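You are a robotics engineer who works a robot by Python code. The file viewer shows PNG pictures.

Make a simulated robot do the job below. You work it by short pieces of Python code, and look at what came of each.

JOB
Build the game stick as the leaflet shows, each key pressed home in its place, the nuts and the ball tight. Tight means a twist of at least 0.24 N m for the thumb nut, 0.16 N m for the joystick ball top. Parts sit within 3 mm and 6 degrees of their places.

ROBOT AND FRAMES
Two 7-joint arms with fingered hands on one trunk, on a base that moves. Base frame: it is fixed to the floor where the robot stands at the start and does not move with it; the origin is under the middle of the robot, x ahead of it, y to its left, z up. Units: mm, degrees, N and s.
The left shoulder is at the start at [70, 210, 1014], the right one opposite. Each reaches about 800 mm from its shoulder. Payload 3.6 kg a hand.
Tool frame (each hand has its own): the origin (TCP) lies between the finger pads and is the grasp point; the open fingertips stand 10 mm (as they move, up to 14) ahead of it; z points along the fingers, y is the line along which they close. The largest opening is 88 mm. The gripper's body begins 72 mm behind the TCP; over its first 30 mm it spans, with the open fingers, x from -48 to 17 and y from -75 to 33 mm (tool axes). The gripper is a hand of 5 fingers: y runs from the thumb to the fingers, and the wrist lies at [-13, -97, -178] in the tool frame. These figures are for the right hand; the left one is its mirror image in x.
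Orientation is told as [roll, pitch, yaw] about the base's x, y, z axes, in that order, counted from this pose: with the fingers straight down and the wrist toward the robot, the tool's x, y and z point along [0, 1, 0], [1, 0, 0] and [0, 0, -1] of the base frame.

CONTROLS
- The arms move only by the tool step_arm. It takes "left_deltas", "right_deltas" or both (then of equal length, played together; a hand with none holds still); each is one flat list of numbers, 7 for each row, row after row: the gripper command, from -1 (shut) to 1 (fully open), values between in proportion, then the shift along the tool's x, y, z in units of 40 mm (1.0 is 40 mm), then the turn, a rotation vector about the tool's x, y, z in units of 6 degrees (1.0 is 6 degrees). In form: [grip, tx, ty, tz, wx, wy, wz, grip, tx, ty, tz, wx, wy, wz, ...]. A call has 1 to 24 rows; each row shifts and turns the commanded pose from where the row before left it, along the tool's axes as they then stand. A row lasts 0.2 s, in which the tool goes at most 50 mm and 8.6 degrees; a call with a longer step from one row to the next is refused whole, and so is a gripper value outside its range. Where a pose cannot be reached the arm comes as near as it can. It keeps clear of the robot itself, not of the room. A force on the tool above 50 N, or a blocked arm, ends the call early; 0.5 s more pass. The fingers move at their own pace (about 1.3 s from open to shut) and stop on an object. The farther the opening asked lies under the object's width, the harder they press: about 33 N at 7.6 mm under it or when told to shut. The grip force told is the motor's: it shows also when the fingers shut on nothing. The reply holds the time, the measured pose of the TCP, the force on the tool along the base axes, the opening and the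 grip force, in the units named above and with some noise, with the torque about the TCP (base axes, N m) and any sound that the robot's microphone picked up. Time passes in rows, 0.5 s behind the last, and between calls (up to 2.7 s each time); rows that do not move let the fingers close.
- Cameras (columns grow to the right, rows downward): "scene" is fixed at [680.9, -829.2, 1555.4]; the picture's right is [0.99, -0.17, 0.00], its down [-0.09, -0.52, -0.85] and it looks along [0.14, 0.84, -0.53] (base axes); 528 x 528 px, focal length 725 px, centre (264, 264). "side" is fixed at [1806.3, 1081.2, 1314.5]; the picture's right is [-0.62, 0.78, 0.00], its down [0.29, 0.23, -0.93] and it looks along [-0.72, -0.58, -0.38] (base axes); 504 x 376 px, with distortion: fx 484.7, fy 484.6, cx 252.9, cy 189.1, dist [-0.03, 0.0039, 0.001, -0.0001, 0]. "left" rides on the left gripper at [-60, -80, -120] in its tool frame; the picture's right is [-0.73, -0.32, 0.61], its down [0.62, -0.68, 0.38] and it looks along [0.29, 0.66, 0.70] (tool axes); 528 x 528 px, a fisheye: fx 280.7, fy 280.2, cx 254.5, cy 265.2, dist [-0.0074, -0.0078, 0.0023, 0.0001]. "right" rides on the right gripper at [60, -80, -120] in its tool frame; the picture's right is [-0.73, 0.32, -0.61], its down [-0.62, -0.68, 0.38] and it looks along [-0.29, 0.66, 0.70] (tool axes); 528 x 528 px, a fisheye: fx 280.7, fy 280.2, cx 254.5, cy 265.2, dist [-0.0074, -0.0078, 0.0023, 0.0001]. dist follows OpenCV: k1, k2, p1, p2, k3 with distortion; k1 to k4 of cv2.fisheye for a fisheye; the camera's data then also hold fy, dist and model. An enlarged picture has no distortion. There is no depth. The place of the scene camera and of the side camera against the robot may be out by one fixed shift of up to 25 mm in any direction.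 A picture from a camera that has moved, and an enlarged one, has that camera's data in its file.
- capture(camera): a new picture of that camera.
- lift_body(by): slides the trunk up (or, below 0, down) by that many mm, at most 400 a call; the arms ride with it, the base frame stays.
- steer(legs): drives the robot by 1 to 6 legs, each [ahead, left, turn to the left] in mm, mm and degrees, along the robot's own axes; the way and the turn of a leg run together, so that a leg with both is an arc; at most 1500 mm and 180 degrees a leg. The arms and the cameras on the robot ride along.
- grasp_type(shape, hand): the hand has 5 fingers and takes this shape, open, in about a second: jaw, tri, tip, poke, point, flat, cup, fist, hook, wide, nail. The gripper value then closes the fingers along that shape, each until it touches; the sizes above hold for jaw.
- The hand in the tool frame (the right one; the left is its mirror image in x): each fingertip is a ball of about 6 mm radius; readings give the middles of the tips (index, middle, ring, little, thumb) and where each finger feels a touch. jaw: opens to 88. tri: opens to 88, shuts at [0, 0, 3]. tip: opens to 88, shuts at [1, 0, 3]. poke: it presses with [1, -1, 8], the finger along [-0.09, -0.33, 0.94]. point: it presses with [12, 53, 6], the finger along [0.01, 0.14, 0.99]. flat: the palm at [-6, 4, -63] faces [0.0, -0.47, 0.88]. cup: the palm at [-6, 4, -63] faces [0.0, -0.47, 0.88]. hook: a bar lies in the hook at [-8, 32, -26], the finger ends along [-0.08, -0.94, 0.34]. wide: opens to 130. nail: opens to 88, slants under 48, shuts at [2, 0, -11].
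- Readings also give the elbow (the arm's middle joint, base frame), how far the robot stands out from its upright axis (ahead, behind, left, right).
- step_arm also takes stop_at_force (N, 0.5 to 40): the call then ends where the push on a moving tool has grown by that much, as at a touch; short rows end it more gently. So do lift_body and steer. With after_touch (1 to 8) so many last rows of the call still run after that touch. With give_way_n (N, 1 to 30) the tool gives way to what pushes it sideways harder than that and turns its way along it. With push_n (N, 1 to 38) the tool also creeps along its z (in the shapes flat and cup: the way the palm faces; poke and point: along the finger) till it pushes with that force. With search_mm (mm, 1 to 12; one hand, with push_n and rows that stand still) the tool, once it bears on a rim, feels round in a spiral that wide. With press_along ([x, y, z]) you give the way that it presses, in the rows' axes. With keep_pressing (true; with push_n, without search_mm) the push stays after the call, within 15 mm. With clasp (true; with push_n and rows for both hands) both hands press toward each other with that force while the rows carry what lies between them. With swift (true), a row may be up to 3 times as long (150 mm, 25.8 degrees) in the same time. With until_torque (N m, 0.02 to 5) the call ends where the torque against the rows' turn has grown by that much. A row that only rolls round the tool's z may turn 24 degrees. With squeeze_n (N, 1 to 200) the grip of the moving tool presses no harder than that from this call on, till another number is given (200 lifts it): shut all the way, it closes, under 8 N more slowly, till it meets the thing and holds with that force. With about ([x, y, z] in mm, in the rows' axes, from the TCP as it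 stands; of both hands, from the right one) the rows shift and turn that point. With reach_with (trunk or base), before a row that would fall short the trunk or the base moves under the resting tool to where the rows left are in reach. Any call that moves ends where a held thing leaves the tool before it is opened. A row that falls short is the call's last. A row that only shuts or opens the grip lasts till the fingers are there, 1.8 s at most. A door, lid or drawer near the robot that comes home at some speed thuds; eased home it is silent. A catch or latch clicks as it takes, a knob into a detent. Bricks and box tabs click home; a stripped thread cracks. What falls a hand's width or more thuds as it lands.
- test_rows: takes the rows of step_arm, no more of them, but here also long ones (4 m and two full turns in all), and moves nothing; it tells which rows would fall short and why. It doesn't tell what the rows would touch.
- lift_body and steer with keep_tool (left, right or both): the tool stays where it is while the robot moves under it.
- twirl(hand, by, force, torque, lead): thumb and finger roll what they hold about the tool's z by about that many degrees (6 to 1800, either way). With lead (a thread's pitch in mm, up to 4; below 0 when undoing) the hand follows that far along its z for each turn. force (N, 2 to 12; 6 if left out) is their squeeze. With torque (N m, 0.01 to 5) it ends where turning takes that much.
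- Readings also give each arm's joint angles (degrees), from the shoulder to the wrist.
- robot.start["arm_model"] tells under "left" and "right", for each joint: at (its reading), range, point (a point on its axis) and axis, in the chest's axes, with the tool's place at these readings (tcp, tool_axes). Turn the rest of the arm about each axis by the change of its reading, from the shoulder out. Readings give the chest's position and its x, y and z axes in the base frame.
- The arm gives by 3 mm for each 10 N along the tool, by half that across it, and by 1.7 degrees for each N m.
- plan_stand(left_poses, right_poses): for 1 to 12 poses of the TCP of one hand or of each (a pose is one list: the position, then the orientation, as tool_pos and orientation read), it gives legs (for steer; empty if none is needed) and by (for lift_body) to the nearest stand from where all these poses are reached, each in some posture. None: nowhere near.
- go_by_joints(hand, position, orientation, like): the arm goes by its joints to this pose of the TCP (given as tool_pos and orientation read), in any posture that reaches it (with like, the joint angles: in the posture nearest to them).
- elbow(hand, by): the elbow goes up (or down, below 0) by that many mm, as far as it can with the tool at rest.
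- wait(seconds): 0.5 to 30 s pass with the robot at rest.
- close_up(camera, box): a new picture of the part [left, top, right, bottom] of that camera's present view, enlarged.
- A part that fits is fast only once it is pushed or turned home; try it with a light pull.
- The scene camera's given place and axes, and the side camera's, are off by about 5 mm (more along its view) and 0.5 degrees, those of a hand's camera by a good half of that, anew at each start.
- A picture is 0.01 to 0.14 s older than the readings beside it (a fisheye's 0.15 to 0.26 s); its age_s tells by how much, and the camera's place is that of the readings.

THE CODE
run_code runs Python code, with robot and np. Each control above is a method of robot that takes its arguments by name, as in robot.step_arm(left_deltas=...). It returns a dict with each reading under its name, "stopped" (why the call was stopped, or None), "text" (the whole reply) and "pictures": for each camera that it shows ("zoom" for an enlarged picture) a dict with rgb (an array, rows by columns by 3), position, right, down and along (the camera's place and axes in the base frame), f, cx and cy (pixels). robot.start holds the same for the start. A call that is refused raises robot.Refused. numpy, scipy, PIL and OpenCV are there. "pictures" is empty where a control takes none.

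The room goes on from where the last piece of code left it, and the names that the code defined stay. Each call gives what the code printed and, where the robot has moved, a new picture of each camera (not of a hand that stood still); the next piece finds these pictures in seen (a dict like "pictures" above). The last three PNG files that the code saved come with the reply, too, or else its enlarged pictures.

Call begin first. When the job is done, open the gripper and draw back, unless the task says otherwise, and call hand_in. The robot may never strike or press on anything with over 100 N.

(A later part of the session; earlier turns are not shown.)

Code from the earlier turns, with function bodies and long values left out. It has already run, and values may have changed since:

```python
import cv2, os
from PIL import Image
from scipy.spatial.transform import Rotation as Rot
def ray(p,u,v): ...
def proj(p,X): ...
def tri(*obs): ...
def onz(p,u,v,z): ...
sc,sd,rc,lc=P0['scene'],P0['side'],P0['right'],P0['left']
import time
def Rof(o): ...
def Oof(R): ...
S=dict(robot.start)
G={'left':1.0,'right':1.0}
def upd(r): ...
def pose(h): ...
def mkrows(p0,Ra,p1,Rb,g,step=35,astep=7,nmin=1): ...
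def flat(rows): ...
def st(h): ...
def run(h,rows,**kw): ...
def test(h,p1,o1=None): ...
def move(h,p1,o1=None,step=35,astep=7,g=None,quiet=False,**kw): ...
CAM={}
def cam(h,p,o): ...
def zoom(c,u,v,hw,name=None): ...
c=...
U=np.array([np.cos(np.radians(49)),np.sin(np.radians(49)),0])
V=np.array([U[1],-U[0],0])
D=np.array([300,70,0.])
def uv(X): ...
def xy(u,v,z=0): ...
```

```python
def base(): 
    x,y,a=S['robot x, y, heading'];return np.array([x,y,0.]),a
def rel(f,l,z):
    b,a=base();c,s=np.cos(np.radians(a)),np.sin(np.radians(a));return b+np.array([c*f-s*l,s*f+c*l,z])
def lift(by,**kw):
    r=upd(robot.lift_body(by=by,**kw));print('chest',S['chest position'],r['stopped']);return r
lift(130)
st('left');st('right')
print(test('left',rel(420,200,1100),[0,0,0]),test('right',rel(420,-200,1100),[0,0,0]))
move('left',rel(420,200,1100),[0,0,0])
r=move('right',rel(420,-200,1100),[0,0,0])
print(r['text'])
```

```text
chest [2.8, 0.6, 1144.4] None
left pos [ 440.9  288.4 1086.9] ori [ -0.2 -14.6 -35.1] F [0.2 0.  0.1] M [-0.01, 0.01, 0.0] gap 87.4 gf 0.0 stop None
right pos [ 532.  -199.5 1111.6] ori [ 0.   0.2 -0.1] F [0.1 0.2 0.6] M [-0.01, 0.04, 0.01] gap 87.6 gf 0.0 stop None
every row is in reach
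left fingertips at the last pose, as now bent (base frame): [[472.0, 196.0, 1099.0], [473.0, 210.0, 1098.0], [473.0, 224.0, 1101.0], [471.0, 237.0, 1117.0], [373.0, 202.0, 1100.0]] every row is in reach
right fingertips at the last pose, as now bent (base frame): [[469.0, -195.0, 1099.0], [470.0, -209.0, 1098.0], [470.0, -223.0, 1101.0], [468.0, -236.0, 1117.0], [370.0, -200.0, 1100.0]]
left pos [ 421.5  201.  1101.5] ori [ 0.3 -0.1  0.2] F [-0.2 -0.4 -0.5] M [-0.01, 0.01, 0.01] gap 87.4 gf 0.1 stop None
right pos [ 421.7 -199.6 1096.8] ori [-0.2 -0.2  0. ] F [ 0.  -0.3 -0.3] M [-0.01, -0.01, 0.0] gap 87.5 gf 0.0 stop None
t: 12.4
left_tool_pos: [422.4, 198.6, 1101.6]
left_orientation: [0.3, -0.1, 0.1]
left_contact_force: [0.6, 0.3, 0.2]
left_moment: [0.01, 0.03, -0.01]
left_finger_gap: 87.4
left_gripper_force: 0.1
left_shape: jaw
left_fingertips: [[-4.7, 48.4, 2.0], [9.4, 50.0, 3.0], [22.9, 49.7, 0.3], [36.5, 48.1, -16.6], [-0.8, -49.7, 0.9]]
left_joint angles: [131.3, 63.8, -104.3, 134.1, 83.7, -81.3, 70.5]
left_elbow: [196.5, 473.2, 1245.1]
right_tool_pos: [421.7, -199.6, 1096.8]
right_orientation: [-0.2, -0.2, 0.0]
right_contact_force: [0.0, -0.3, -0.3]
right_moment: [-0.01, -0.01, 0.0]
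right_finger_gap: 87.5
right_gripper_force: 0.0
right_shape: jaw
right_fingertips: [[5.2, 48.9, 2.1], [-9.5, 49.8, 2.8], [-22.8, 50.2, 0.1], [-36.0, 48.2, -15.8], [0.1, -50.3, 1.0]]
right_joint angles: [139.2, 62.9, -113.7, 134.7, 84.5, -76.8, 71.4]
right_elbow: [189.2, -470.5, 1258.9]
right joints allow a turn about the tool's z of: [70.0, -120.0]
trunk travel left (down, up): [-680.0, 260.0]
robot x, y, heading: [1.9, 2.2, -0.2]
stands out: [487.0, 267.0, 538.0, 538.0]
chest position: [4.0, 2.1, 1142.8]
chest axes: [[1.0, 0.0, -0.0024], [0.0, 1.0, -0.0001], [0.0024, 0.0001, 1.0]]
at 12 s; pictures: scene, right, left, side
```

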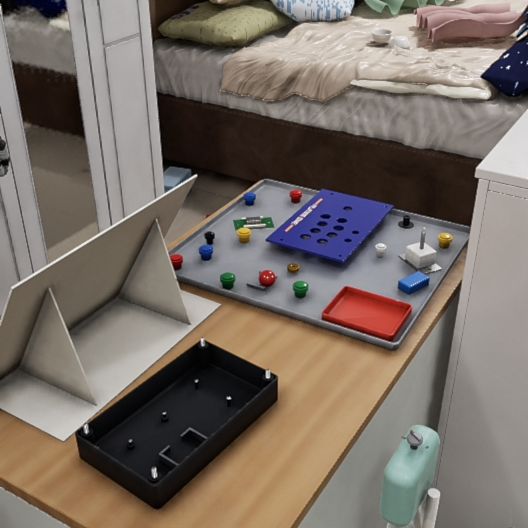

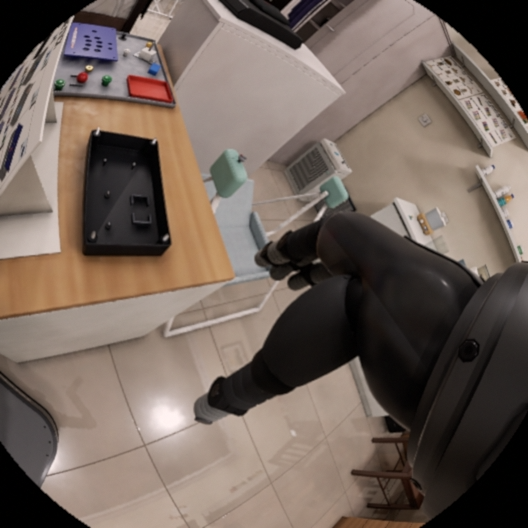

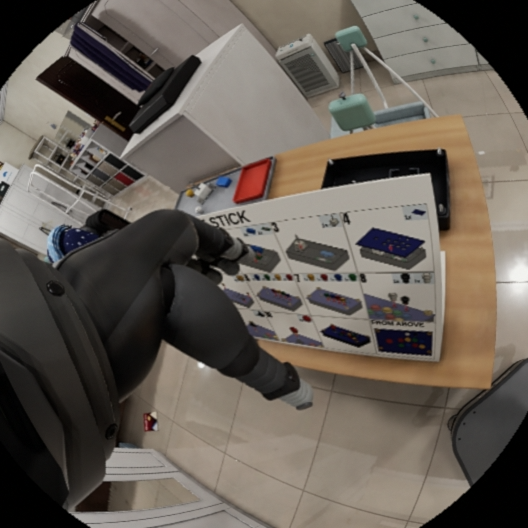

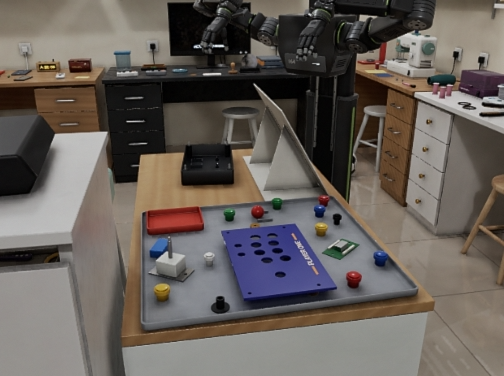

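```python
l=seen['left'];r_=seen['right']
for z in (50,150,250,350):
    print(z,'L',[onz(l,u,v,z)[:2].round() for u,v in[(448,423),(480,390),(527,361),(470,485)]],'R',[onz(r_,u,v,z)[:2].round() for u,v in[(59,440),(30,397),(0,371),(40,487)]])
print('corner D',onz(l,490,388,755),'A',onz(l,463,115,755),onz(r_,233,272,755),tri((l,463,115),(r_,233,272)))
print('floor line',[uv(onz(r_,u,v,0)).round() for u,v in[(20,362),(160,333),(167,334)]])
print(robot.plan_stand(right_poses=[[*xy(100,350,800),0,0,49]],left_poses=[[*xy(300,350,800),0,0,49]])['text'])
z=zoom('left',470,420,70);z=zoom('right',50,420,70)
```

```text
50 L [array([200., 203.]), array([232.,  35.]), array([ 189., -182.]), array([-94., 235.])] R [array([ 137., -222.]), array([215., -49.]), array([216., 103.]), array([ -95., -237.])]
150 L [array([212., 198.]), array([242.,  44.]), array([ 202., -155.]), array([-57., 227.])] R [array([ 155., -215.]), array([226., -57.]), array([227.,  82.]), array([ -57., -229.])]
250 L [array([225., 192.]), array([251.,  53.]), array([ 215., -127.]), array([-20., 219.])] R [array([ 173., -208.]), array([237., -64.]), array([238.,  61.]), array([ -20., -220.])]
350 L [array([237., 187.]), array([261.,  62.]), array([ 229., -100.]), array([ 18., 210.])] R [array([ 190., -201.]), array([248., -72.]), array([248.,  40.]), array([  18., -212.])]
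corner D [290.68  83.42 755.  ] A [ 715.96 -291.74  755.  ] [ 726.   -294.63  755.  ] (array([ 720.16, -293.33,  755.96]), array([3.89, 3.89]))
floor line [array([-5.,  4.,  0.]), array([ -9., 660.,   0.]), array([-22., 692.,   0.])]
legs: [[150.0, -225.0, 0.0]]
by: -100.0
at 12 s; pictures: scene, side, 058_zoom.png, 059_zoom.png
```

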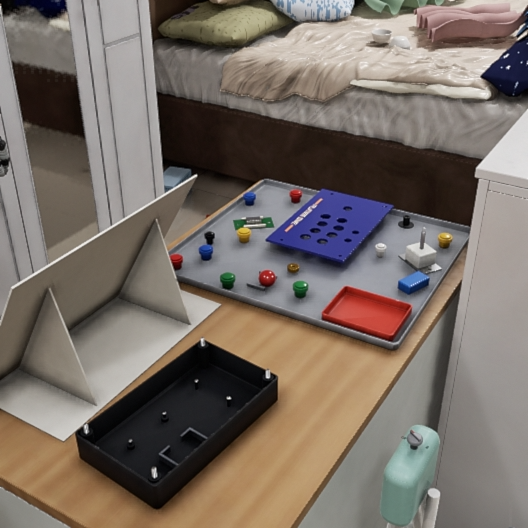

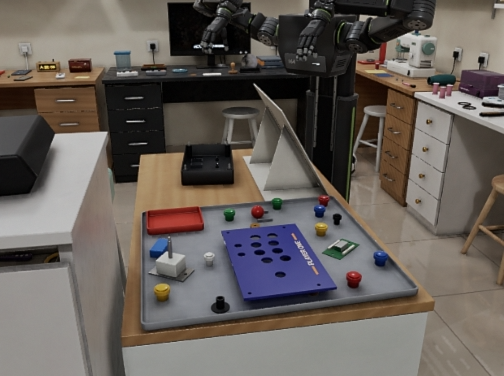

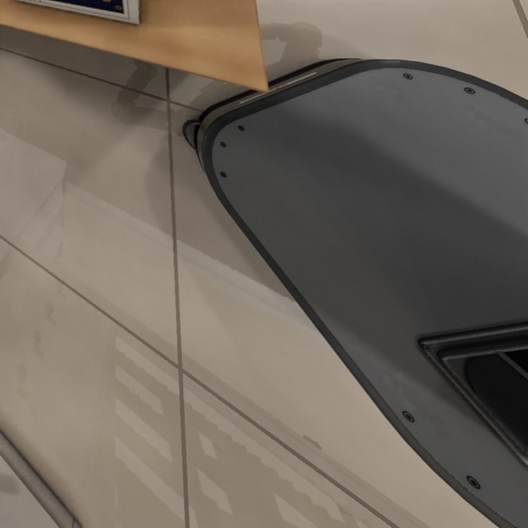

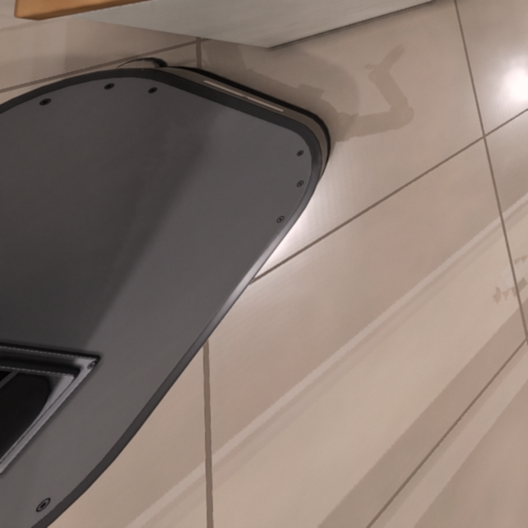

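```python
D=np.array([291,83,0.]);TA=48.8
U=np.array([np.cos(np.radians(TA)),np.sin(np.radians(TA)),0]);V=np.array([U[1],-U[0],0])
def where():
    b,a=base();print('base uv',uv(b)[:2],'heading rel',round(a-TA,1),'stop',S.get('stopped'))
def drive(*wps,**kw):
    # wps: ('m',u,v) or ('t',heading relative to the table's u axis)
    b,a=base();legs=[]
    for w in wps:
        if w[0]=='m':
            t=xy(w[1],w[2]);d=t-b;c,s=np.cos(np.radians(a)),np.sin(np.radians(a))
            legs.append([float(c*d[0]+s*d[1]),float(-s*d[0]+c*d[1]),0.]);b=t
        else:
            da=(w[1]+TA-a+180)%360-180;legs.append([0.,0.,float(da)]);a+=da
    r=upd(robot.steer(legs=legs,**kw));where();return r
where()
r=drive(('m',-450,-170),('t',0),('m',-450,330))
print(r['text'])
```

```text
base uv [-251.22 -164.3 ] heading rel -49.0 stop None
base uv [-454.39  337.05] heading rel -0.3 stop None
t: 19.0
left_tool_pos: [370.7, -26.1, 1101.4]
left_orientation: [0.0, -0.2, 48.6]
left_contact_force: [0.7, -0.9, -0.4]
left_moment: [-0.02, -0.05, -0.01]
left_finger_gap: 87.4
left_gripper_force: 0.2
left_shape: jaw
left_fingertips: [[-4.7, 48.4, 2.0], [9.4, 50.0, 3.0], [22.9, 49.7, 0.3], [36.5, 48.1, -16.6], [-0.8, -49.7, 0.9]]
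left_joint angles: [131.3, 63.8, -104.3, 134.1, 83.7, -81.2, 70.5]
left_elbow: [17.2, -16.3, 1244.6]
right_tool_pos: [670.3, -289.9, 1099.0]
right_orientation: [-0.1, -0.3, 48.6]
right_contact_force: [0.5, -0.4, -0.1]
right_moment: [0.01, -0.06, -0.02]
right_finger_gap: 87.5
right_gripper_force: 0.2
right_shape: jaw
right_fingertips: [[5.2, 48.9, 2.1], [-9.5, 49.8, 2.8], [-22.8, 50.2, 0.1], [-36.0, 48.2, -15.8], [0.1, -50.3, 1.0]]
right_joint angles: [139.2, 62.8, -113.6, 134.8, 84.5, -76.9, 71.5]
right_elbow: [722.5, -646.4, 1257.3]
trunk travel left (down, up): [-679.0, 261.0]
robot x, y, heading: [245.3, -480.9, 48.5]
stands out: [486.0, 267.0, 540.0, 537.0]
chest position: [244.3, -473.3, 1143.5]
chest axes: [[0.66, 0.7512, -0.002], [-0.7512, 0.66, -0.0015], [0.0002, 0.0025, 1.0]]
at 19 s; pictures: scene, right, left, side
```

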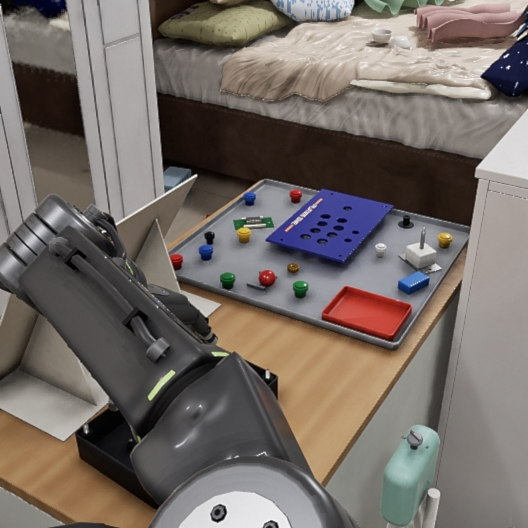

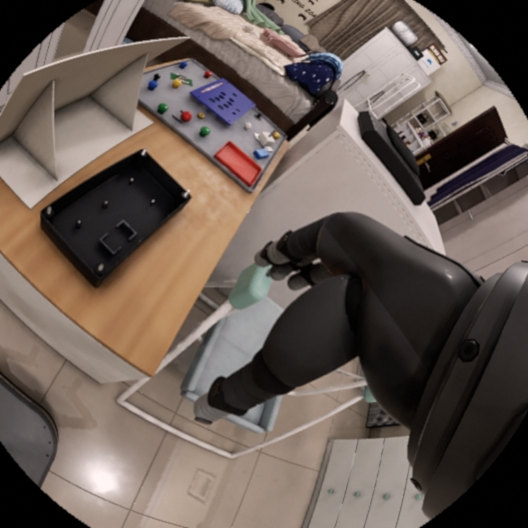

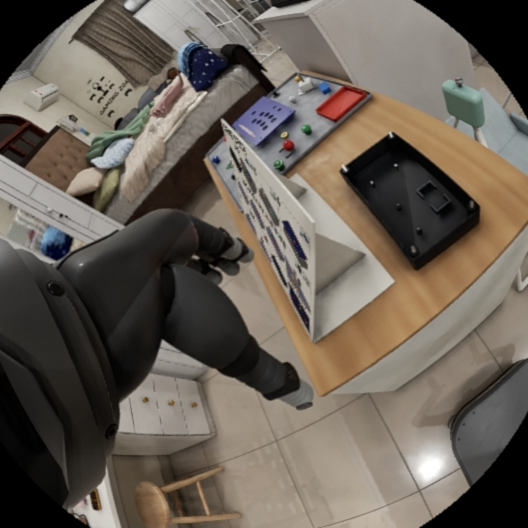

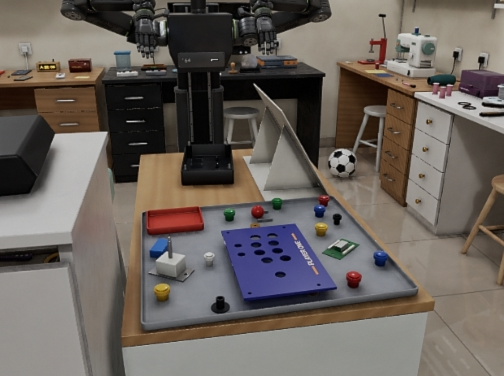

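```python
RT=Rot.from_euler('z',TA,degrees=True).as_matrix()
def w2t(X): return RT.T@(np.array(X,float)-D)
def t2w(X): return RT@np.array(X,float)+D
def pose(h): return w2t(S[h+'_tool_pos']),RT.T@Rof(S[h+'_orientation'])
def tcam(c):
    c=dict(c);c['position']=w2t(c['position'])
    for k in('right','down','along'): c[k]=RT.T@np.array(c[k],float)
    return c
def force(h): return RT.T@np.array(S[h+'_contact_force'])
def st(h):
    p,R=pose(h)
    print(h,'pos',p.round(1),'ori',Oof(R).round(1),'F',force(h).round(1),'M',(RT.T@np.array(S[h+'_moment'])).round(2),'gap',S[h+'_finger_gap'],'gf',S[h+'_gripper_force'],'stop',S.get('stopped'))
def base():
    x,y,a=S['robot x, y, heading'];return w2t([x,y,0.]),(a-TA+180)%360-180
def where():
    b,a=base();print('base',b[:2].round(0),'heading',round(a,1),'chest z',S['chest position'][2],'stop',S.get('stopped'))
def drive(*wps,**kw):
    b,a=base();legs=[]
    for w in wps:
        if w[0]=='m':
            t=np.array([w[1],w[2],0.]);d=t-b;c,s=np.cos(np.radians(a)),np.sin(np.radians(a))
            legs.append([float(c*d[0]+s*d[1]),float(-s*d[0]+c*d[1]),0.]);b=t
        else:
            da=(w[1]-a+180)%360-180;legs.append([0.,0.,float(da)]);a+=da
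    r=upd(robot.steer(legs=legs,**kw));where();return r
def cap(c):
    p=tcam(robot.capture(camera=c)['pictures'][c])
    if c in('left','right'): p['tool']=pose(c);p['hand']=c
    return p
def zoom(c,u,v,hw,name=None):
    H,W=(376,504) if c=='side' else (528,528)
    u=min(max(u,hw),W-hw);v=min(max(v,hw),H-hw)
    box=[int(round(u-hw)),int(round(v-hw)),int(round(u-hw))+int(2*hw),int(round(v-hw))+int(2*hw)]
    z=tcam(robot.close_up(camera=c,box=box)['pictures']['zoom'])
    if c in('left','right'): z['tool']=pose(c);z['hand']=c
    if name: Image.fromarray(z['rgb']).save(name)
    return z
print('football',w2t(onz(sd,342,162,110)))
l=tcam(seen['left']);print('stool',[onz(l,u,v,0).round() for u,v in[(224,469),(240,516)]],'white desk',[onz(l,u,v,0).round() for u,v in[(216,434),(200,385)]],'wardrobe',[onz(l,u,v,0).round() for u,v in[(205,378),(130,222)]],'bed',onz(l,205,185,0))
drive(('m',-320,-340))
move('right',[150,-440,1000],[0,0,0])
```

```text
football [-1597.45   811.06   110.  ]
stool [array([   7., 1016.,    0.]), array([-302., 1025.,    0.])] white desk [array([228., 990.,   0.]), array([ 570., 1006.,    0.])] wardrobe [array([593., 948.,   0.]), array([3258., 1743.,    0.])] bed [2302.63  426.29    0.  ]
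base [-319. -335.] heading -0.1 chest z 1142.3 stop None
right pos [ 148.5 -438.4 1001.2] ori [ 0.  -0.3 -0.3] F [-0.9 -0.3  0.2] M [0.02 0.02 0.02] gap 87.5 gf 0.2 stop None
at 23 s; pictures: scene, right, left, side
```

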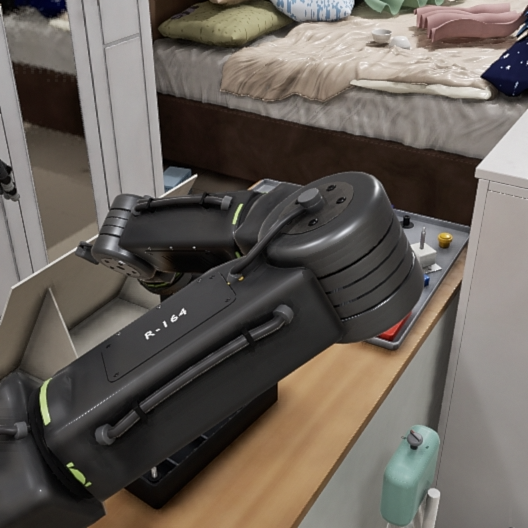

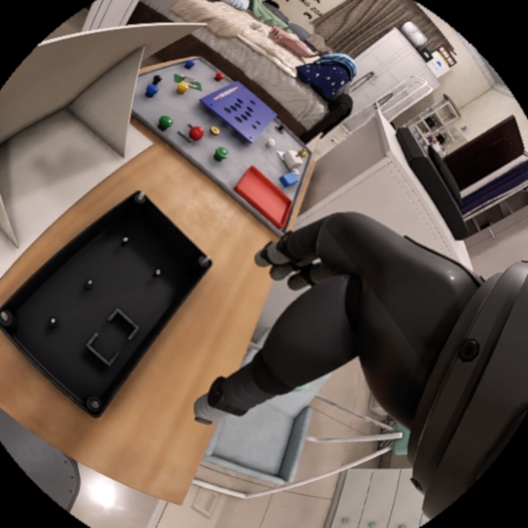

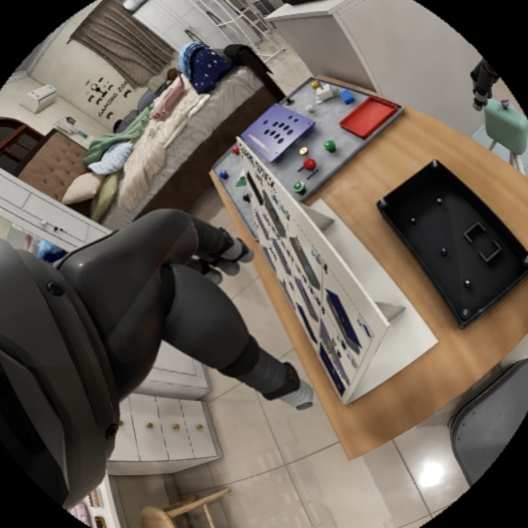

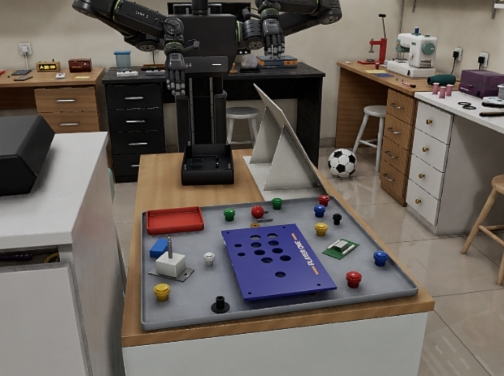

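```python
import pickle
def ok(h,p,o):
    t=test(h,p,o);return t.startswith('every row')
poses=[([200,-400,920],[0,0,0]),([260,-420,900],[0,0,30]),([180,-380,900],[0,0,60]),([130,-360,920],[0,0,85]),([250,-380,950],[0,-20,40]),([150,-420,900],[0,12,20]),([250,-480,900],[15,0,0]),([140,-470,890],[0,0,-25]),([280,-400,885],[0,0,65]),([200,-440,900],[-15,-10,30])]
CV=[cap('right')]
t0=time.time()
for p,o in poses:
    t=test('right',p,o)
    if not t.startswith('every row'): print(p,o,t);continue
    move('right',p,o);upd(robot.wait(seconds=0.5))
    CV.append(cap('right'))
print(time.time()-t0,len(CV))
def mosaic(ims,name,cols=3,sz=None):
    ims=[i['rgb'] if isinstance(i,dict) else i for i in ims]
    if sz: ims=[cv2.resize(i,(sz,sz),interpolation=cv2.INTER_AREA) for i in ims]
    h,w=ims[0].shape[:2];rows=-(-len(ims)//cols);M=np.zeros((rows*h,cols*w,3),np.uint8)
    for k,i in enumerate(ims): M[k//cols*h:k//cols*h+i.shape[0],k%cols*w:k%cols*w+i.shape[1]]=i
    Image.fromarray(M).save(name)
mosaic(CV,'cv.png',4,396)
```

```text
right pos [ 199.1 -401.7  920.4] ori [0.1 0.4 0.1] F [ 0.  -1.1 -0.2] M [ 0.01 -0.02  0.02] gap 87.5 gf 0.0 stop None
right pos [ 260.3 -417.5  899.7] ori [ 0.1  0.1 30.4] F [ 0.5  0.  -0.3] M [ 0.03 -0.04  0.01] gap 87.5 gf 0.0 stop None
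right pos [ 180.7 -380.7  900.3] ori [-0.  -0.2 59.7] F [ 0.   0.4 -0.4] M [ 0.01 -0.    0.02] gap 87.5 gf 0.0 stop None
right pos [ 129.  -359.9  920.1] ori [-0.1  0.3 85.3] F [0.6 1.  0.6] M [0.02 0.01 0.  ] gap 87.5 gf 0.1 stop None
right pos [ 249.6 -381.2  948.3] ori [  0.1 -20.   39.9] F [-0.1  0.1  0.1] M [0.02 0.01 0.  ] gap 87.5 gf 0.1 stop None
right pos [ 150.2 -419.7  901.3] ori [-0.2 11.9 19.8] F [-0.2 -0.1 -0.4] M [-0.02  0.02  0.01] gap 87.5 gf 0.1 stop None
right pos [ 250.3 -480.1  897.6] ori [15.3  0.3 -0.1] F [-0.4 -0.3  0.5] M [ 0.02 -0.04 -0.02] gap 87.5 gf 0.0 stop None
right pos [ 139.8 -469.7  891.7] ori [  0.4  -0.2 -24.9] F [-0.7 -0.4 -0.5] M [ 0.01 -0.01  0.03] gap 87.5 gf 0.0 stop None
right pos [ 278.9 -400.8  884.6] ori [ 0.   0.2 65.2] F [ 1.  -0.6  0. ] M [ 0.02  0.01 -0.01] gap 87.5 gf 0.1 stop None
right pos [ 202.1 -439.6  900.1] ori [-14.8 -10.1  29.9] F [0.4 0.2 1.1] M [-0.02 -0.03  0.  ] gap 87.5 gf 0.0 stop None
59.643765926361084 11
at 46 s; pictures: scene, right, side, cv.png
```

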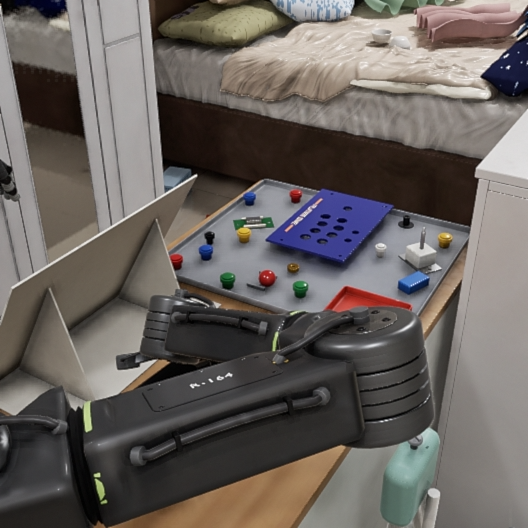

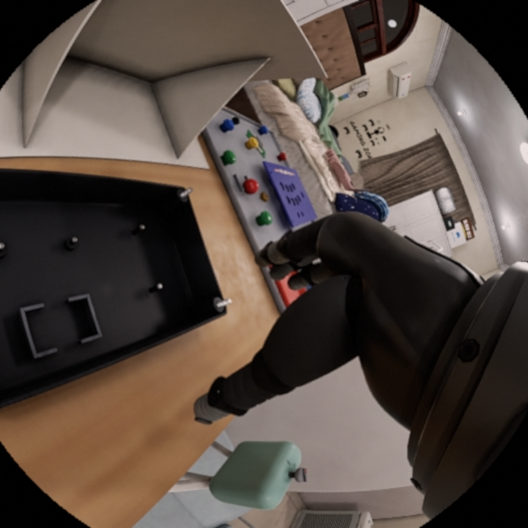

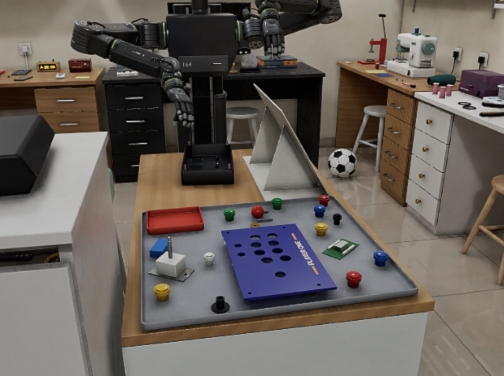

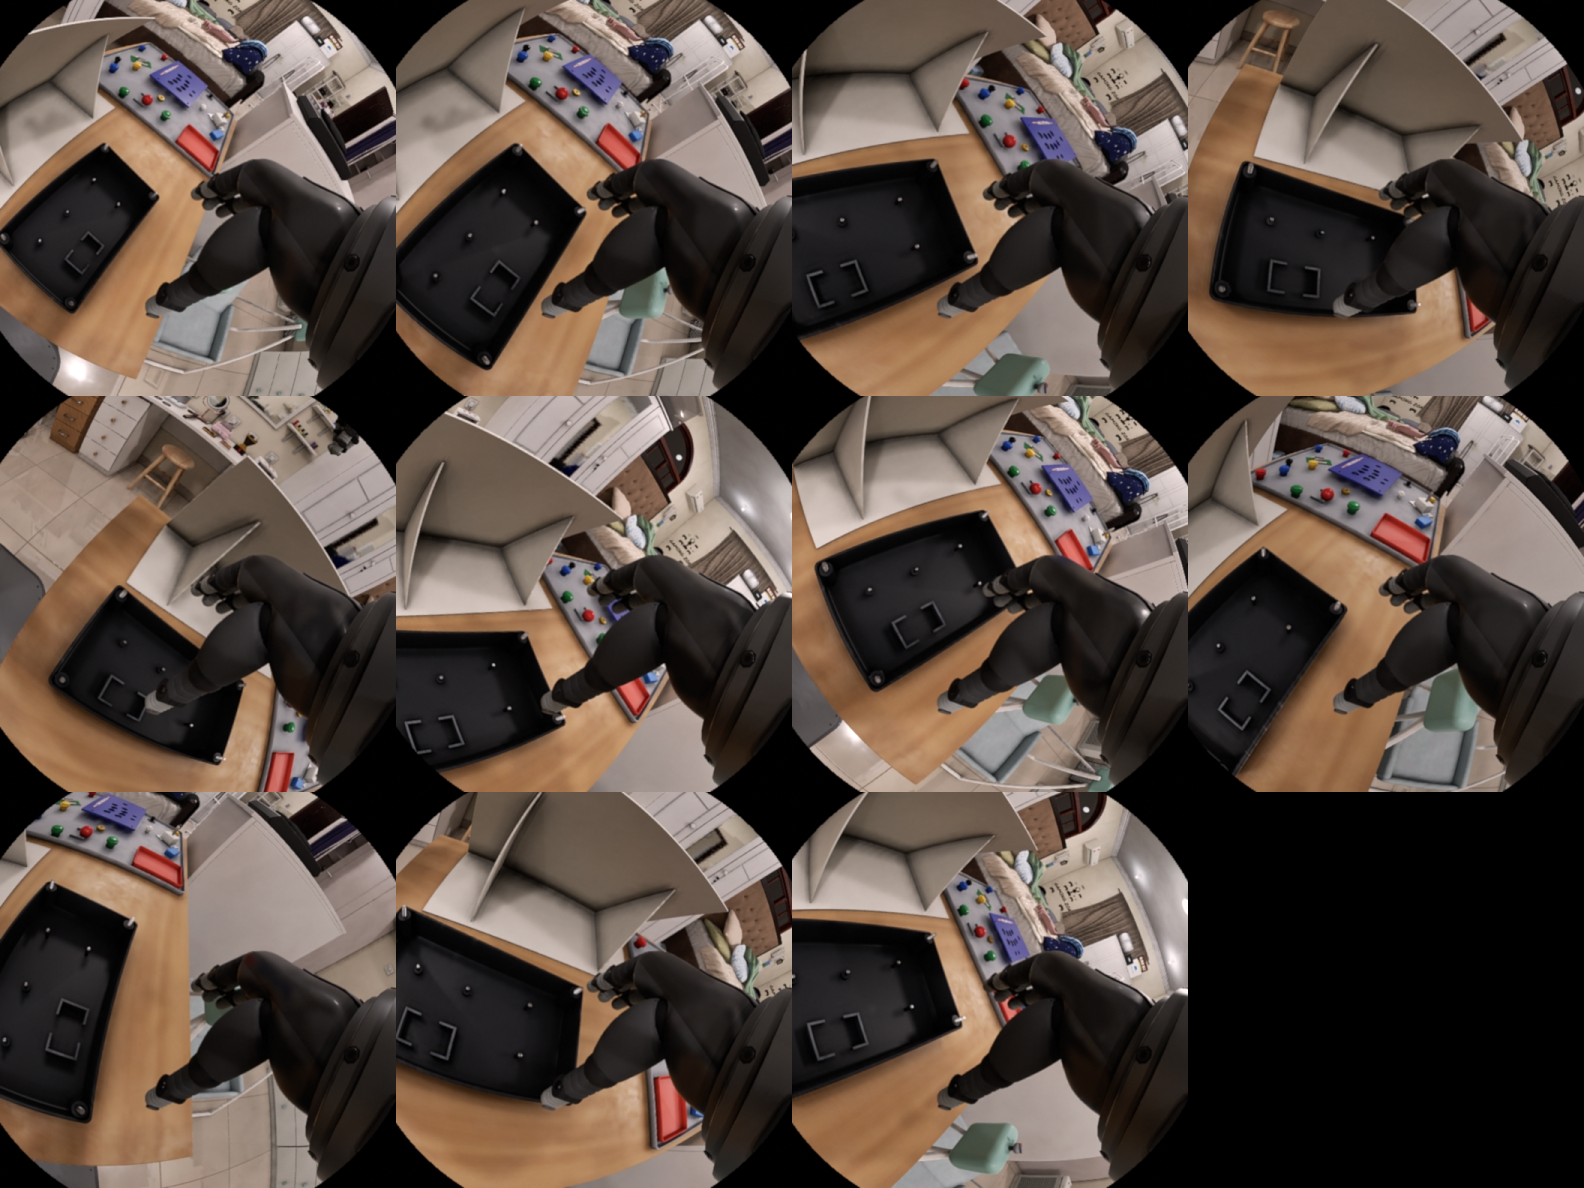

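```python
from scipy.optimize import least_squares
from scipy.sparse import lil_matrix
def Rc(c): return np.array([c['right'],c['down'],c['along']]).T
def orth(R):
    u,s,vt=np.linalg.svd(R);return u@vt
def bear(c,uv_):
    uv_=np.atleast_2d(uv_);x=(uv_[:,0]-c['cx'])/c['f'];y=(uv_[:,1]-c['cy'])/c.get('fy',c['f'])
    if c.get('model')=='fisheye':
        td=np.hypot(x,y);th=td.copy();k=c['dist']
        for i in range(15): th=td/(1+k[0]*th**2+k[1]*th**4+k[2]*th**6+k[3]*th**8)
        s=np.sin(th)/np.maximum(td,1e-9);return np.c_[x*s,y*s,np.cos(th)]
    d=np.c_[x,y,np.ones(len(x))];return d/np.linalg.norm(d,axis=1)[:,None]
def handmask(views):
    A=np.array([v['rgb'].astype(float).mean(2) for v in views])
    m=(A.max(0)<150)&(A.std(0)<22)
    m=cv2.morphologyEx(m.astype(np.uint8),cv2.MORPH_CLOSE,np.ones((9,9)))
    return cv2.dilate(m,np.ones((11,11)))
def tracks_of(views,mask):
    sift=cv2.SIFT_create(contrastThreshold=0.012,enable_precise_upscale=True);F=[]
    for v in views:
        g=cv2.cvtColor(v['rgb'],cv2.COLOR_RGB2GRAY);g=(255*(g/255.)**0.7).astype(np.uint8)
        k,d=sift.detectAndCompute(g,(1-mask)*255)
        pts=np.array([q.pt for q in k]);b=bear(v,pts);F.append((pts,d,b,b@Rc(v).T,np.array([q.size for q in k])))
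    par={}
    def find(a):
        while par.setdefault(a,a)!=a: a=par[a]
        return a
    for i in range(len(views)):
        for j in range(i+1,len(views)):
            ms=cv2.BFMatcher().knnMatch(F[i][1],F[j][1],k=2);t=views[j]['position']-views[i]['position']
            for a,b in ms:
                if a.distance>0.75*b.distance or F[i][4][a.queryIdx]>9: continue
                d1=F[i][3][a.queryIdx];d2=F[j][3][a.trainIdx];n=np.cross(t,d1);n/=np.linalg.norm(n)
                if abs(n@d2)<0.025: par[find((i,a.queryIdx))]=find((j,a.trainIdx))
    T={}
    for a in list(par): T.setdefault(find(a),[]).append(a)
    out=[]
    for t in T.values():
        if len(t)<3 or len({a[0] for a in t})<len(t): continue
        X,e=tri(*[(views[i],*F[i][0][k]) for i,k in t])
        ds=np.array([(X-views[i]['position'])@F[i][3][k] for i,k in t])
        if ds.min()>80 and ds.max()<6000 and (e/ds).max()<0.02: out.append((X,[(i,F[i][2][k]) for i,k in t]))
    return out
mk=handmask(CV);TR=tracks_of(CV,mk)
print(len(TR),np.histogram([np.linalg.norm(t[0]-[200,-400,900]) for t in TR],[0,200,400,700,1200,6000])[0],np.bincount([i for t in TR for i,_ in t[1]]))
for v in CV:
    p,R=v['tool'];print(R.T@(v['position']-p),Rot.from_matrix(R.T@orth(Rc(v))@(CV[0]['tool'][1].T@orth(Rc(CV[0]))).T).as_rotvec(degrees=True))
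```

```text
557 [ 34  31 100  29 363] [248 277 293 147  54 187 280 281 108 119 247]
[  57.88  -79.29 -120.02] [0. 0. 0.]
[  56.55  -78.57 -119.09] [-0.13  0.02  0.04]
[  57.48  -79.88 -119.96] [-0.03  0.03  0.21]
[  59.48  -80.6  -119.78] [0.   0.14 0.05]
[  58.35  -81.04 -120.22] [ 0.08 -0.11  0.03]
[  59.26  -79.71 -122.98] [ 0.04 -0.06  0.22]
[  58.19  -79.81 -119.31] [ 0.16 -0.04  0.12]
[  58.02  -79.15 -121.69] [-0.03  0.03  0.09]
[  59.36  -78.03 -121.27] [ 0.05 -0.02  0.18]
[  58.98  -78.21 -119.43] [0.09 0.05 0.12]
[  60.49  -81.92 -120.54] [ 0.07 -0.02  0.06]
at 46 s; pictures: none, as the robot has not moved
```

```python
def BA(views,TR,src='cam',sp=1.0,sa=0.1,sig=0.35/280):
    n=len(views);m=len(TR)
    vi=np.array([i for t in TR for i,_ in t[1]]);pi=np.array([k for k,t in enumerate(TR) for _ in t[1]]);B=np.array([b for t in TR for _,b in t[1]])
    e1=np.cross(B,[0,1,0.]);e1/=np.linalg.norm(e1,axis=1)[:,None];e2=np.cross(B,e1)
    P=np.array([v['position'] for v in views]);Rr=np.array([orth(Rc(v)) for v in views])
    def unpack(x):
        dm=x[:6];dv=x[6:6+6*n].reshape(n,6);X=x[6+6*n:].reshape(m,3)
        Pn=P+Rr@dm[:3]+dv[:,:3];Rn=Rot.from_rotvec(dv[:,3:],degrees=True).as_matrix()@Rr@Rot.from_rotvec(dm[3:],degrees=True).as_matrix()
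        return dm,dv,X,Pn,Rn
    def res(x):
        dm,dv,X,Pn,Rn=unpack(x)
        d=np.einsum('kji,kj->ki',Rn[vi],X[pi]-Pn[vi]);d/=np.linalg.norm(d,axis=1)[:,None]
        r=np.c_[(d*e1).sum(1),(d*e2).sum(1)].ravel()/sig
        r=np.sign(r)*np.sqrt(4*np.log1p(r*r/4))
        return np.r_[r,(dv/[sp,sp,sp,sa,sa,sa]).ravel(),dm/[3,3,3,.3,.3,.3]]
    x=np.r_[np.zeros(6+6*n),np.array([t[0] for t in TR]).ravel()]
    import scipy.sparse as sp_, scipy.sparse.linalg as spl
    K=len(vi);lam=1e-6
    for it in range(25):
        r0=res(x);rows=[];cols=[];vals=[]
        def add(idx,colof,h=1e-4):
            xx=x.copy();xx[idx]+=h;dr=(res(xx)-r0)/h;nz=np.nonzero(np.abs(dr)>1e-9)[0];rows.extend(nz);cols.extend(colof(nz));vals.extend(dr[nz])
        for j in range(6): add(j,lambda nz:np.full(len(nz),j))
        vrow=np.r_[np.repeat(vi,2),np.repeat(np.arange(n),6),np.zeros(6,int)];prow=np.r_[np.repeat(pi,2),np.zeros(6*n+6,int)]
        for j in range(6): add(6+6*np.arange(n)+j,lambda nz:6+6*vrow[nz]+j)
        for j in range(3): add(6+6*n+3*np.arange(m)+j,lambda nz:6+6*n+3*prow[nz]+j,1e-2)
        J=sp_.csr_matrix((vals,(rows,cols)),shape=(len(r0),len(x)));H=(J.T@J).tocsc();g=J.T@r0
        while True:
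            dx=-spl.spsolve((H+sp_.diags(lam*H.diagonal()+1e-9)).tocsc(),g)
            if (res(x+dx)**2).sum()<(r0**2).sum() or lam>1e3: break
            lam*=5
        x=x+dx;lam/=5
    C=np.linalg.inv(H.toarray()+1e-9*np.eye(len(x)))
    print('rms',np.sqrt(np.mean(res(x)[:2*K]**2)),'mount',x[:6],'+-',np.sqrt(np.diag(C)[:6]),'view sd',np.sqrt(np.diag(C)[6:12]))
    return unpack(x)
dm,dv,X,Pn,Rn=BA(CV,TR)
print(dv,dv.std(0))
A=np.array([v['tool'][1].T@(Pn[i]-v['tool'][0]) for i,v in enumerate(CV)]);print(A,A.mean(0),A.std(0))
A=np.array([Rot.from_matrix(v['tool'][1].T@Rn[i]@(CV[0]['tool'][1].T@Rn[0]).T).as_rotvec(degrees=True) for i,v in enumerate(CV)]);print(A.std(0))
```

```text
rms 0.850686731959552 mount [ 1.04 -2.94  3.85  0.04  0.18  0.02] +- [1.06 0.78 1.21 0.1  0.08 0.11] view sd [0.5  0.47 0.59 0.05 0.05 0.03]
[[-0.71  0.22  0.45 -0.04 -0.    0.01]
 [-0.28  2.02 -0.53 -0.01  0.06  0.02]
 [-0.79  0.31  0.49 -0.05 -0.04  0.08]
 [-0.15  0.12  0.06 -0.09 -0.13 -0.01]
 [ 0.35  0.81  0.53  0.01  0.08  0.05]
 [ 1.    0.75 -0.86  0.06  0.01  0.04]
 [-0.15 -0.43  0.39  0.04 -0.02 -0.01]
 [ 0.36 -0.19 -0.06 -0.02  0.08  0.01]
 [ 0.15 -0.65 -0.61  0.13  0.    0.03]
 [-0.01 -0.79  0.67  0.    0.   -0.04]
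 [ 1.19 -0.84  0.2   0.06 -0.12 -0.11]] [0.59 0.81 0.5  0.06 0.07 0.05]
[[  58.06  -75.13 -119.55]
 [  58.53  -73.97 -117.65]
 [  58.09  -75.53 -119.53]
 [  59.63  -75.69 -118.92]
 [  58.03  -75.33 -119.83]
 [  59.15  -73.96 -120.82]
 [  57.79  -75.3  -118.7 ]
 [  57.78  -73.92 -120.77]
 [  58.78  -72.75 -119.74]
 [  58.61  -74.06 -119.17]
 [  59.15  -76.41 -119.37]] [  58.51  -74.73 -119.46] [0.59 1.02 0.86]
[0.06 0.04 0.08]
at 46 s; pictures: none, as the robot has not moved
```

```python
CAL={'right':(dm[:3].copy(),dm[3:].copy()),'left':(np.zeros(3),np.zeros(3))}
CT={'right':np.mean([v['tool'][1].T@(v['position']-v['tool'][0]) for v in CV],0)}
CR={'right':orth(np.mean([v['tool'][1].T@orth(Rc(v)) for v in CV],0))}
CT['left']=np.array([-60.3,-78.9,-121.2]);CR['left']=orth(np.array([CAM['left'][k] for k in('right','down','along')]).T)
def fix(c):
    # corrected camera: mean of camera and tool readings, plus mount error. Gives also the best tool pose.
    if 'hand' not in c or c.get('fixed'): return c
    h=c['hand'];c=dict(c);p,R=c['tool'];dp,dr=CAL[h]
    Rg=orth(Rc(c))
    if 'model' in c: Rfull=Rg
    else: Rfull=c['Rfull']
    Rt=orth(0.55*Rfull@CR[h].T+0.45*R)
    pt=0.55*(c['position']-Rt@CT[h])+0.45*p
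    Rn_=Rt@CR[h]@Rot.from_rotvec(dr,degrees=True).as_matrix()
    c['position']=pt+Rt@CT[h]+Rt@CR[h]@dp
    Rz=Rn_@Rfull.T@Rg
    c['right'],c['down'],c['along']=Rz.T;c['tool']=(pt,Rt);c['fixed']=True
    return c
LAST={}
def look(c):
    p=cap(c);LAST[c]=p;return fix(p)
def zlook(c,X,hw=44,name=None,fresh=True):
    if fresh or c not in LAST: look(c)
    u,v=proj(fix(LAST[c]),X) if len(X)==3 else X
    z=zoom(c,u,v,hw)
    if 'hand' in z: z['Rfull']=orth(Rc(LAST[c]))
    z['raw']=dict(z);z2=fix(z)
    if name: Image.fromarray(z2['rgb']).save(name)
    return z2
def bright(im,g=0.65): return (255*(im/255.)**g).astype(np.uint8)
def draw(c,pts=(),circ=(),segs=(),g=1.0,sc=1):
    im=bright(c['rgb'],g).copy()
    if sc!=1: im=cv2.resize(im,None,fx=sc,fy=sc,interpolation=cv2.INTER_CUBIC)
    def q(X): 
        a=(proj(c,X)+PIXOFF+0.5)*sc-0.5;return (int(round(a[0]*16)),int(round(a[1]*16)))
    for X in pts:
        a=q(X);cv2.line(im,(a[0]-80,a[1]),(a[0]+80,a[1]),(0,255,255),1,cv2.LINE_AA,4);cv2.line(im,(a[0],a[1]-80),(a[0],a[1]+80),(0,255,255),1,cv2.LINE_AA,4)
    for cc in circ:
        X,rad=np.array(cc[0],float),cc[1];n=np.array(cc[2],float) if len(cc)>2 else np.array([0,0,1.])
        n=n/np.linalg.norm(n);a=np.cross(n,[1,0.01,0]);a/=np.linalg.norm(a);b=np.cross(n,a)
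        for t in np.linspace(0,2*np.pi,36,endpoint=False): cv2.circle(im,q(X+rad*(a*np.cos(t)+b*np.sin(t))),12,(255,0,255),-1,cv2.LINE_AA,4)
    for a,b in segs:
        a,b=np.array(a,float),np.array(b,float)
        for t in np.linspace(0,1,max(3,int(np.linalg.norm(a-b)/2))): cv2.circle(im,q(a+(b-a)*t),10,(255,255,0),-1,cv2.LINE_AA,4)
    return im
PIXOFF=0.0
def tips(h,c=None):
    p,R=c['tool'] if c is not None and c.get('hand')==h else pose(h)
    return [p+R@np.array(t) for t in S[h+'_fingertips']]
def shape(h,s):
    r=upd(robot.grasp_type(shape=s,hand=h));G[h]=1.0;print(s,S[h+'_fingertips'],S[h+'_finger_gap'])
def grip(h,g,n=1,**kw):
    G[h]=g;r=upd(robot.step_arm(**{h+'_deltas':[g,0,0,0,0,0,0]*n},**kw));return r
def gval(mm,full=88): return float(np.clip(2*mm/full-1,-1,1))
move('right',[230,-380,930],[0,0,20])
ims=[]
for s in('tip','tri'):
    shape('right',s);grip('right',gval(28));print(S['right_fingertips'],S['right_finger_gap'])
    z=zlook('right',pose('right')[0],60);T_=tips('right',z)
    ims.append(draw(z,T_,[(t,6,t-z['position']) for t in T_],g=0.6))
    zl=zlook('left',pose('right')[0]+[0,0,30],60);ims.append(draw(zl,T_,g=0.6))
mosaic(ims,'a.png',2)
```

```text
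right pos [ 226.9 -379.8  930.4] ori [-0.2  0.  20.1] F [-0.6 -0.9 -1.1] M [ 0.01 -0.   -0.01] gap 87.5 gf 0.1 stop None
tip [[-0.9, 48.2, 2.0], [-7.4, -1.6, -35.9], [-20.9, -6.3, -42.6], [-30.0, -7.4, -47.8], [0.1, -50.3, 1.0]] 86.2
[[0.9, 14.2, 1.5], [-7.6, -3.4, -39.2], [-19.8, -5.4, -47.1], [-29.6, -6.6, -52.7], [1.3, -16.6, 2.0]] 26.2
tri [[7.2, 49.4, 3.0], [-7.1, 47.7, 3.6], [-21.1, -6.5, -45.7], [-31.4, -7.1, -51.2], [-0.3, -50.5, 0.4]] 82.3
[[6.7, 20.1, 4.1], [-6.9, 19.6, 3.1], [-21.1, -6.5, -45.7], [-31.4, -7.1, -51.2], [-0.8, -20.4, 3.1]] 26.1
at 52 s; pictures: scene, right, side, a.png
```

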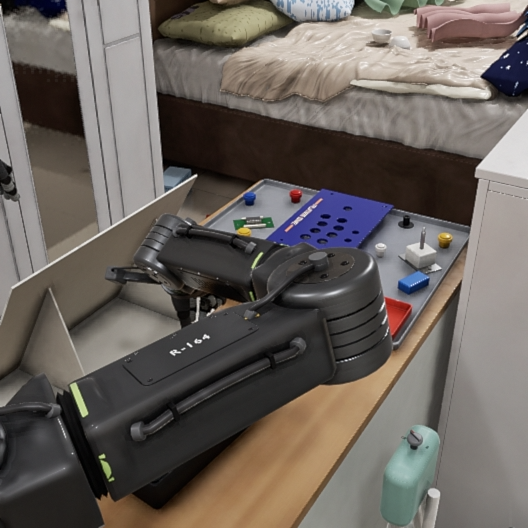

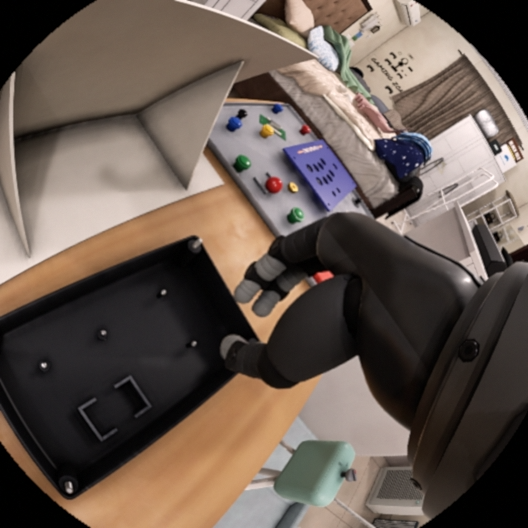

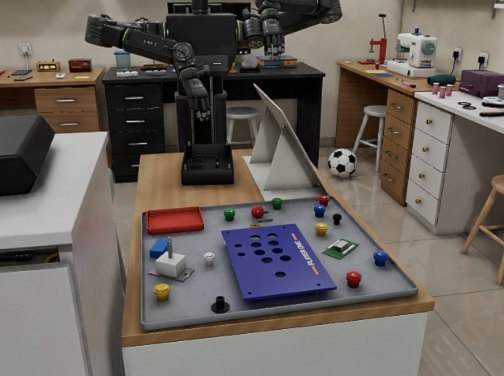

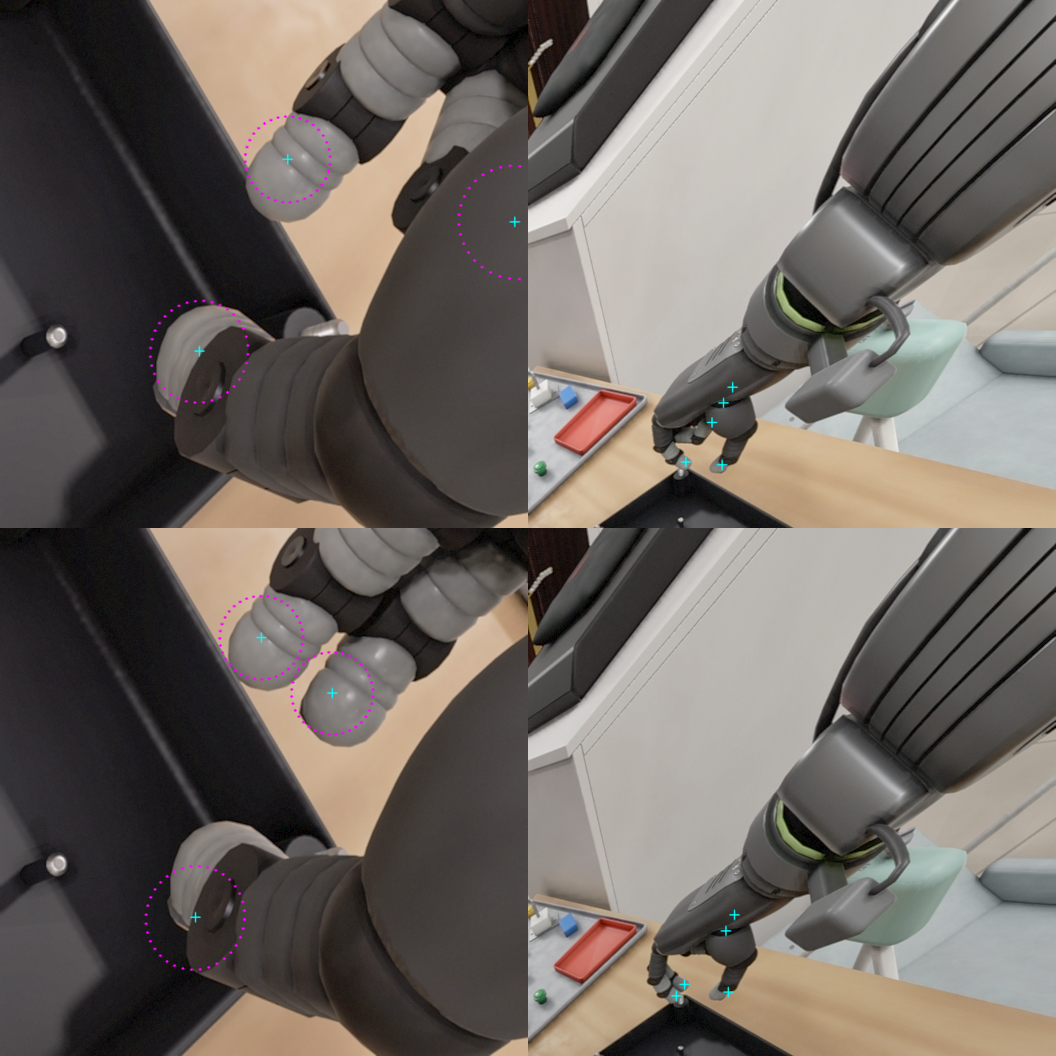

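```python
ims=[]
def fs(h): print(S[h+'_shape'],'gap',S[h+'_finger_gap'],'gf',S[h+'_gripper_force'],S[h+'_fingertips'])
upd(robot.wait(seconds=1));fs('right')
z=zlook('right',pose('right')[0],60);T_=tips('right',z);ims.append(draw(z,T_,[(t,6,t-z['position']) for t in T_],g=0.6))
shape('right','tip')
for mm in(45,28,0):
    grip('right',gval(mm));fs('right');r=upd(robot.wait(seconds=1));fs('right')
    z=zlook('right',pose('right')[0],60);T_=tips('right',z);ims.append(draw(z,T_+[z['tool'][0]],[(t,6,t-z['position']) for t in T_],g=0.6))
mosaic(ims,'a.png',2)
print(r['text'])
```

```text
tri gap 26.2 gf 0.1 [[6.7, 20.1, 4.1], [-6.9, 19.6, 3.1], [-21.1, -6.5, -45.7], [-31.4, -7.1, -51.2], [0.4, -21.0, 2.3]]
tip [[1.5, 46.9, 3.1], [-8.6, -2.8, -38.0], [-21.1, -6.5, -45.7], [-31.4, -7.1, -51.2], [-0.9, -49.7, 0.6]] 80.3
tip gap 43.6 gf 0.0 [[-0.7, 28.0, 2.9], [-7.2, -3.3, -39.1], [-21.1, -6.5, -45.7], [-30.1, -6.6, -51.6], [-0.4, -29.3, 1.2]]
tip gap 43.6 gf 0.1 [[-0.7, 28.0, 2.9], [-7.2, -3.3, -39.1], [-21.1, -6.5, -45.7], [-30.1, -6.6, -51.6], [-0.4, -29.3, 1.2]]
tip gap 27.1 gf 0.2 [[0.9, 18.4, 3.1], [-7.2, -3.3, -39.1], [-21.1, -6.5, -45.7], [-30.7, -6.5, -52.0], [-0.4, -19.9, 1.7]]
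tip gap 28.6 gf 0.1 [[-0.6, 19.5, 3.3], [-7.2, -3.3, -39.1], [-21.1, -6.5, -45.7], [-30.7, -6.5, -52.0], [-0.5, -21.4, 1.9]]
tip gap 0.0 gf 33.1 [[2.5, 1.0, 1.8], [-6.8, -2.5, -42.3], [-20.3, -6.8, -48.2], [-29.9, -7.3, -53.3], [-3.5, -1.6, 0.9]]
tip gap 2.0 gf 32.4 [[6.9, -22.2, -12.0], [-7.5, 3.8, -44.5], [-19.9, -6.4, -54.2], [-30.9, -6.2, -58.1], [-0.7, 17.0, -8.7]]
t: 61.6
left_tool_pos: [464.3, 74.5, 1100.6]
left_orientation: [0.1, -0.2, 48.5]
left_contact_force: [-0.3, 0.4, -0.3]
left_mean force: [0.14, -0.26, -0.08]
left_moment: [-0.03, -0.01, 0.0]
left_finger_gap: 87.4
left_gripper_force: 0.1
left_shape: jaw
left_fingertips: [[-4.7, 48.4, 2.0], [9.4, 50.0, 3.0], [22.9, 49.7, 0.3], [36.5, 48.1, -16.6], [-0.8, -49.7, 0.9]]
left_joint angles: [131.3, 63.9, -104.6, 134.5, 83.4, -81.0, 70.8]
left_elbow: [109.3, 85.8, 1246.6]
right_tool_pos: [726.5, 3.7, 930.7]
right_orientation: [-0.3, -0.2, 68.8]
right_contact_force: [0.3, 0.6, -0.1]
right_mean force: [-0.02, -0.2, -0.1]
right_moment: [0.01, 0.01, 0.0]
right_finger_gap: 2.0
right_gripper_force: 32.4
right_shape: tip
right_fingertips: [[6.9, -22.2, -12.0], [-7.5, 3.8, -44.5], [-19.9, -6.4, -54.2], [-30.9, -6.2, -58.1], [-0.7, 17.0, -8.7]]
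right_joint angles: [99.9, 31.9, -108.6, 106.9, 58.6, -56.1, 68.1]
right_elbow: [824.6, -349.5, 1185.4]
trunk travel left (down, up): [-679.0, 261.0]
robot x, y, heading: [332.5, -377.6, 48.7]
stands out: [584.0, 267.0, 539.0, 416.0]
chest position: [336.8, -372.6, 1146.3]
chest axes: [[0.661, 0.7503, -0.0027], [-0.7503, 0.6611, -0.0006], [0.0013, 0.0024, 1.0]]
at 62 s; pictures: scene, right, side, a.png
```

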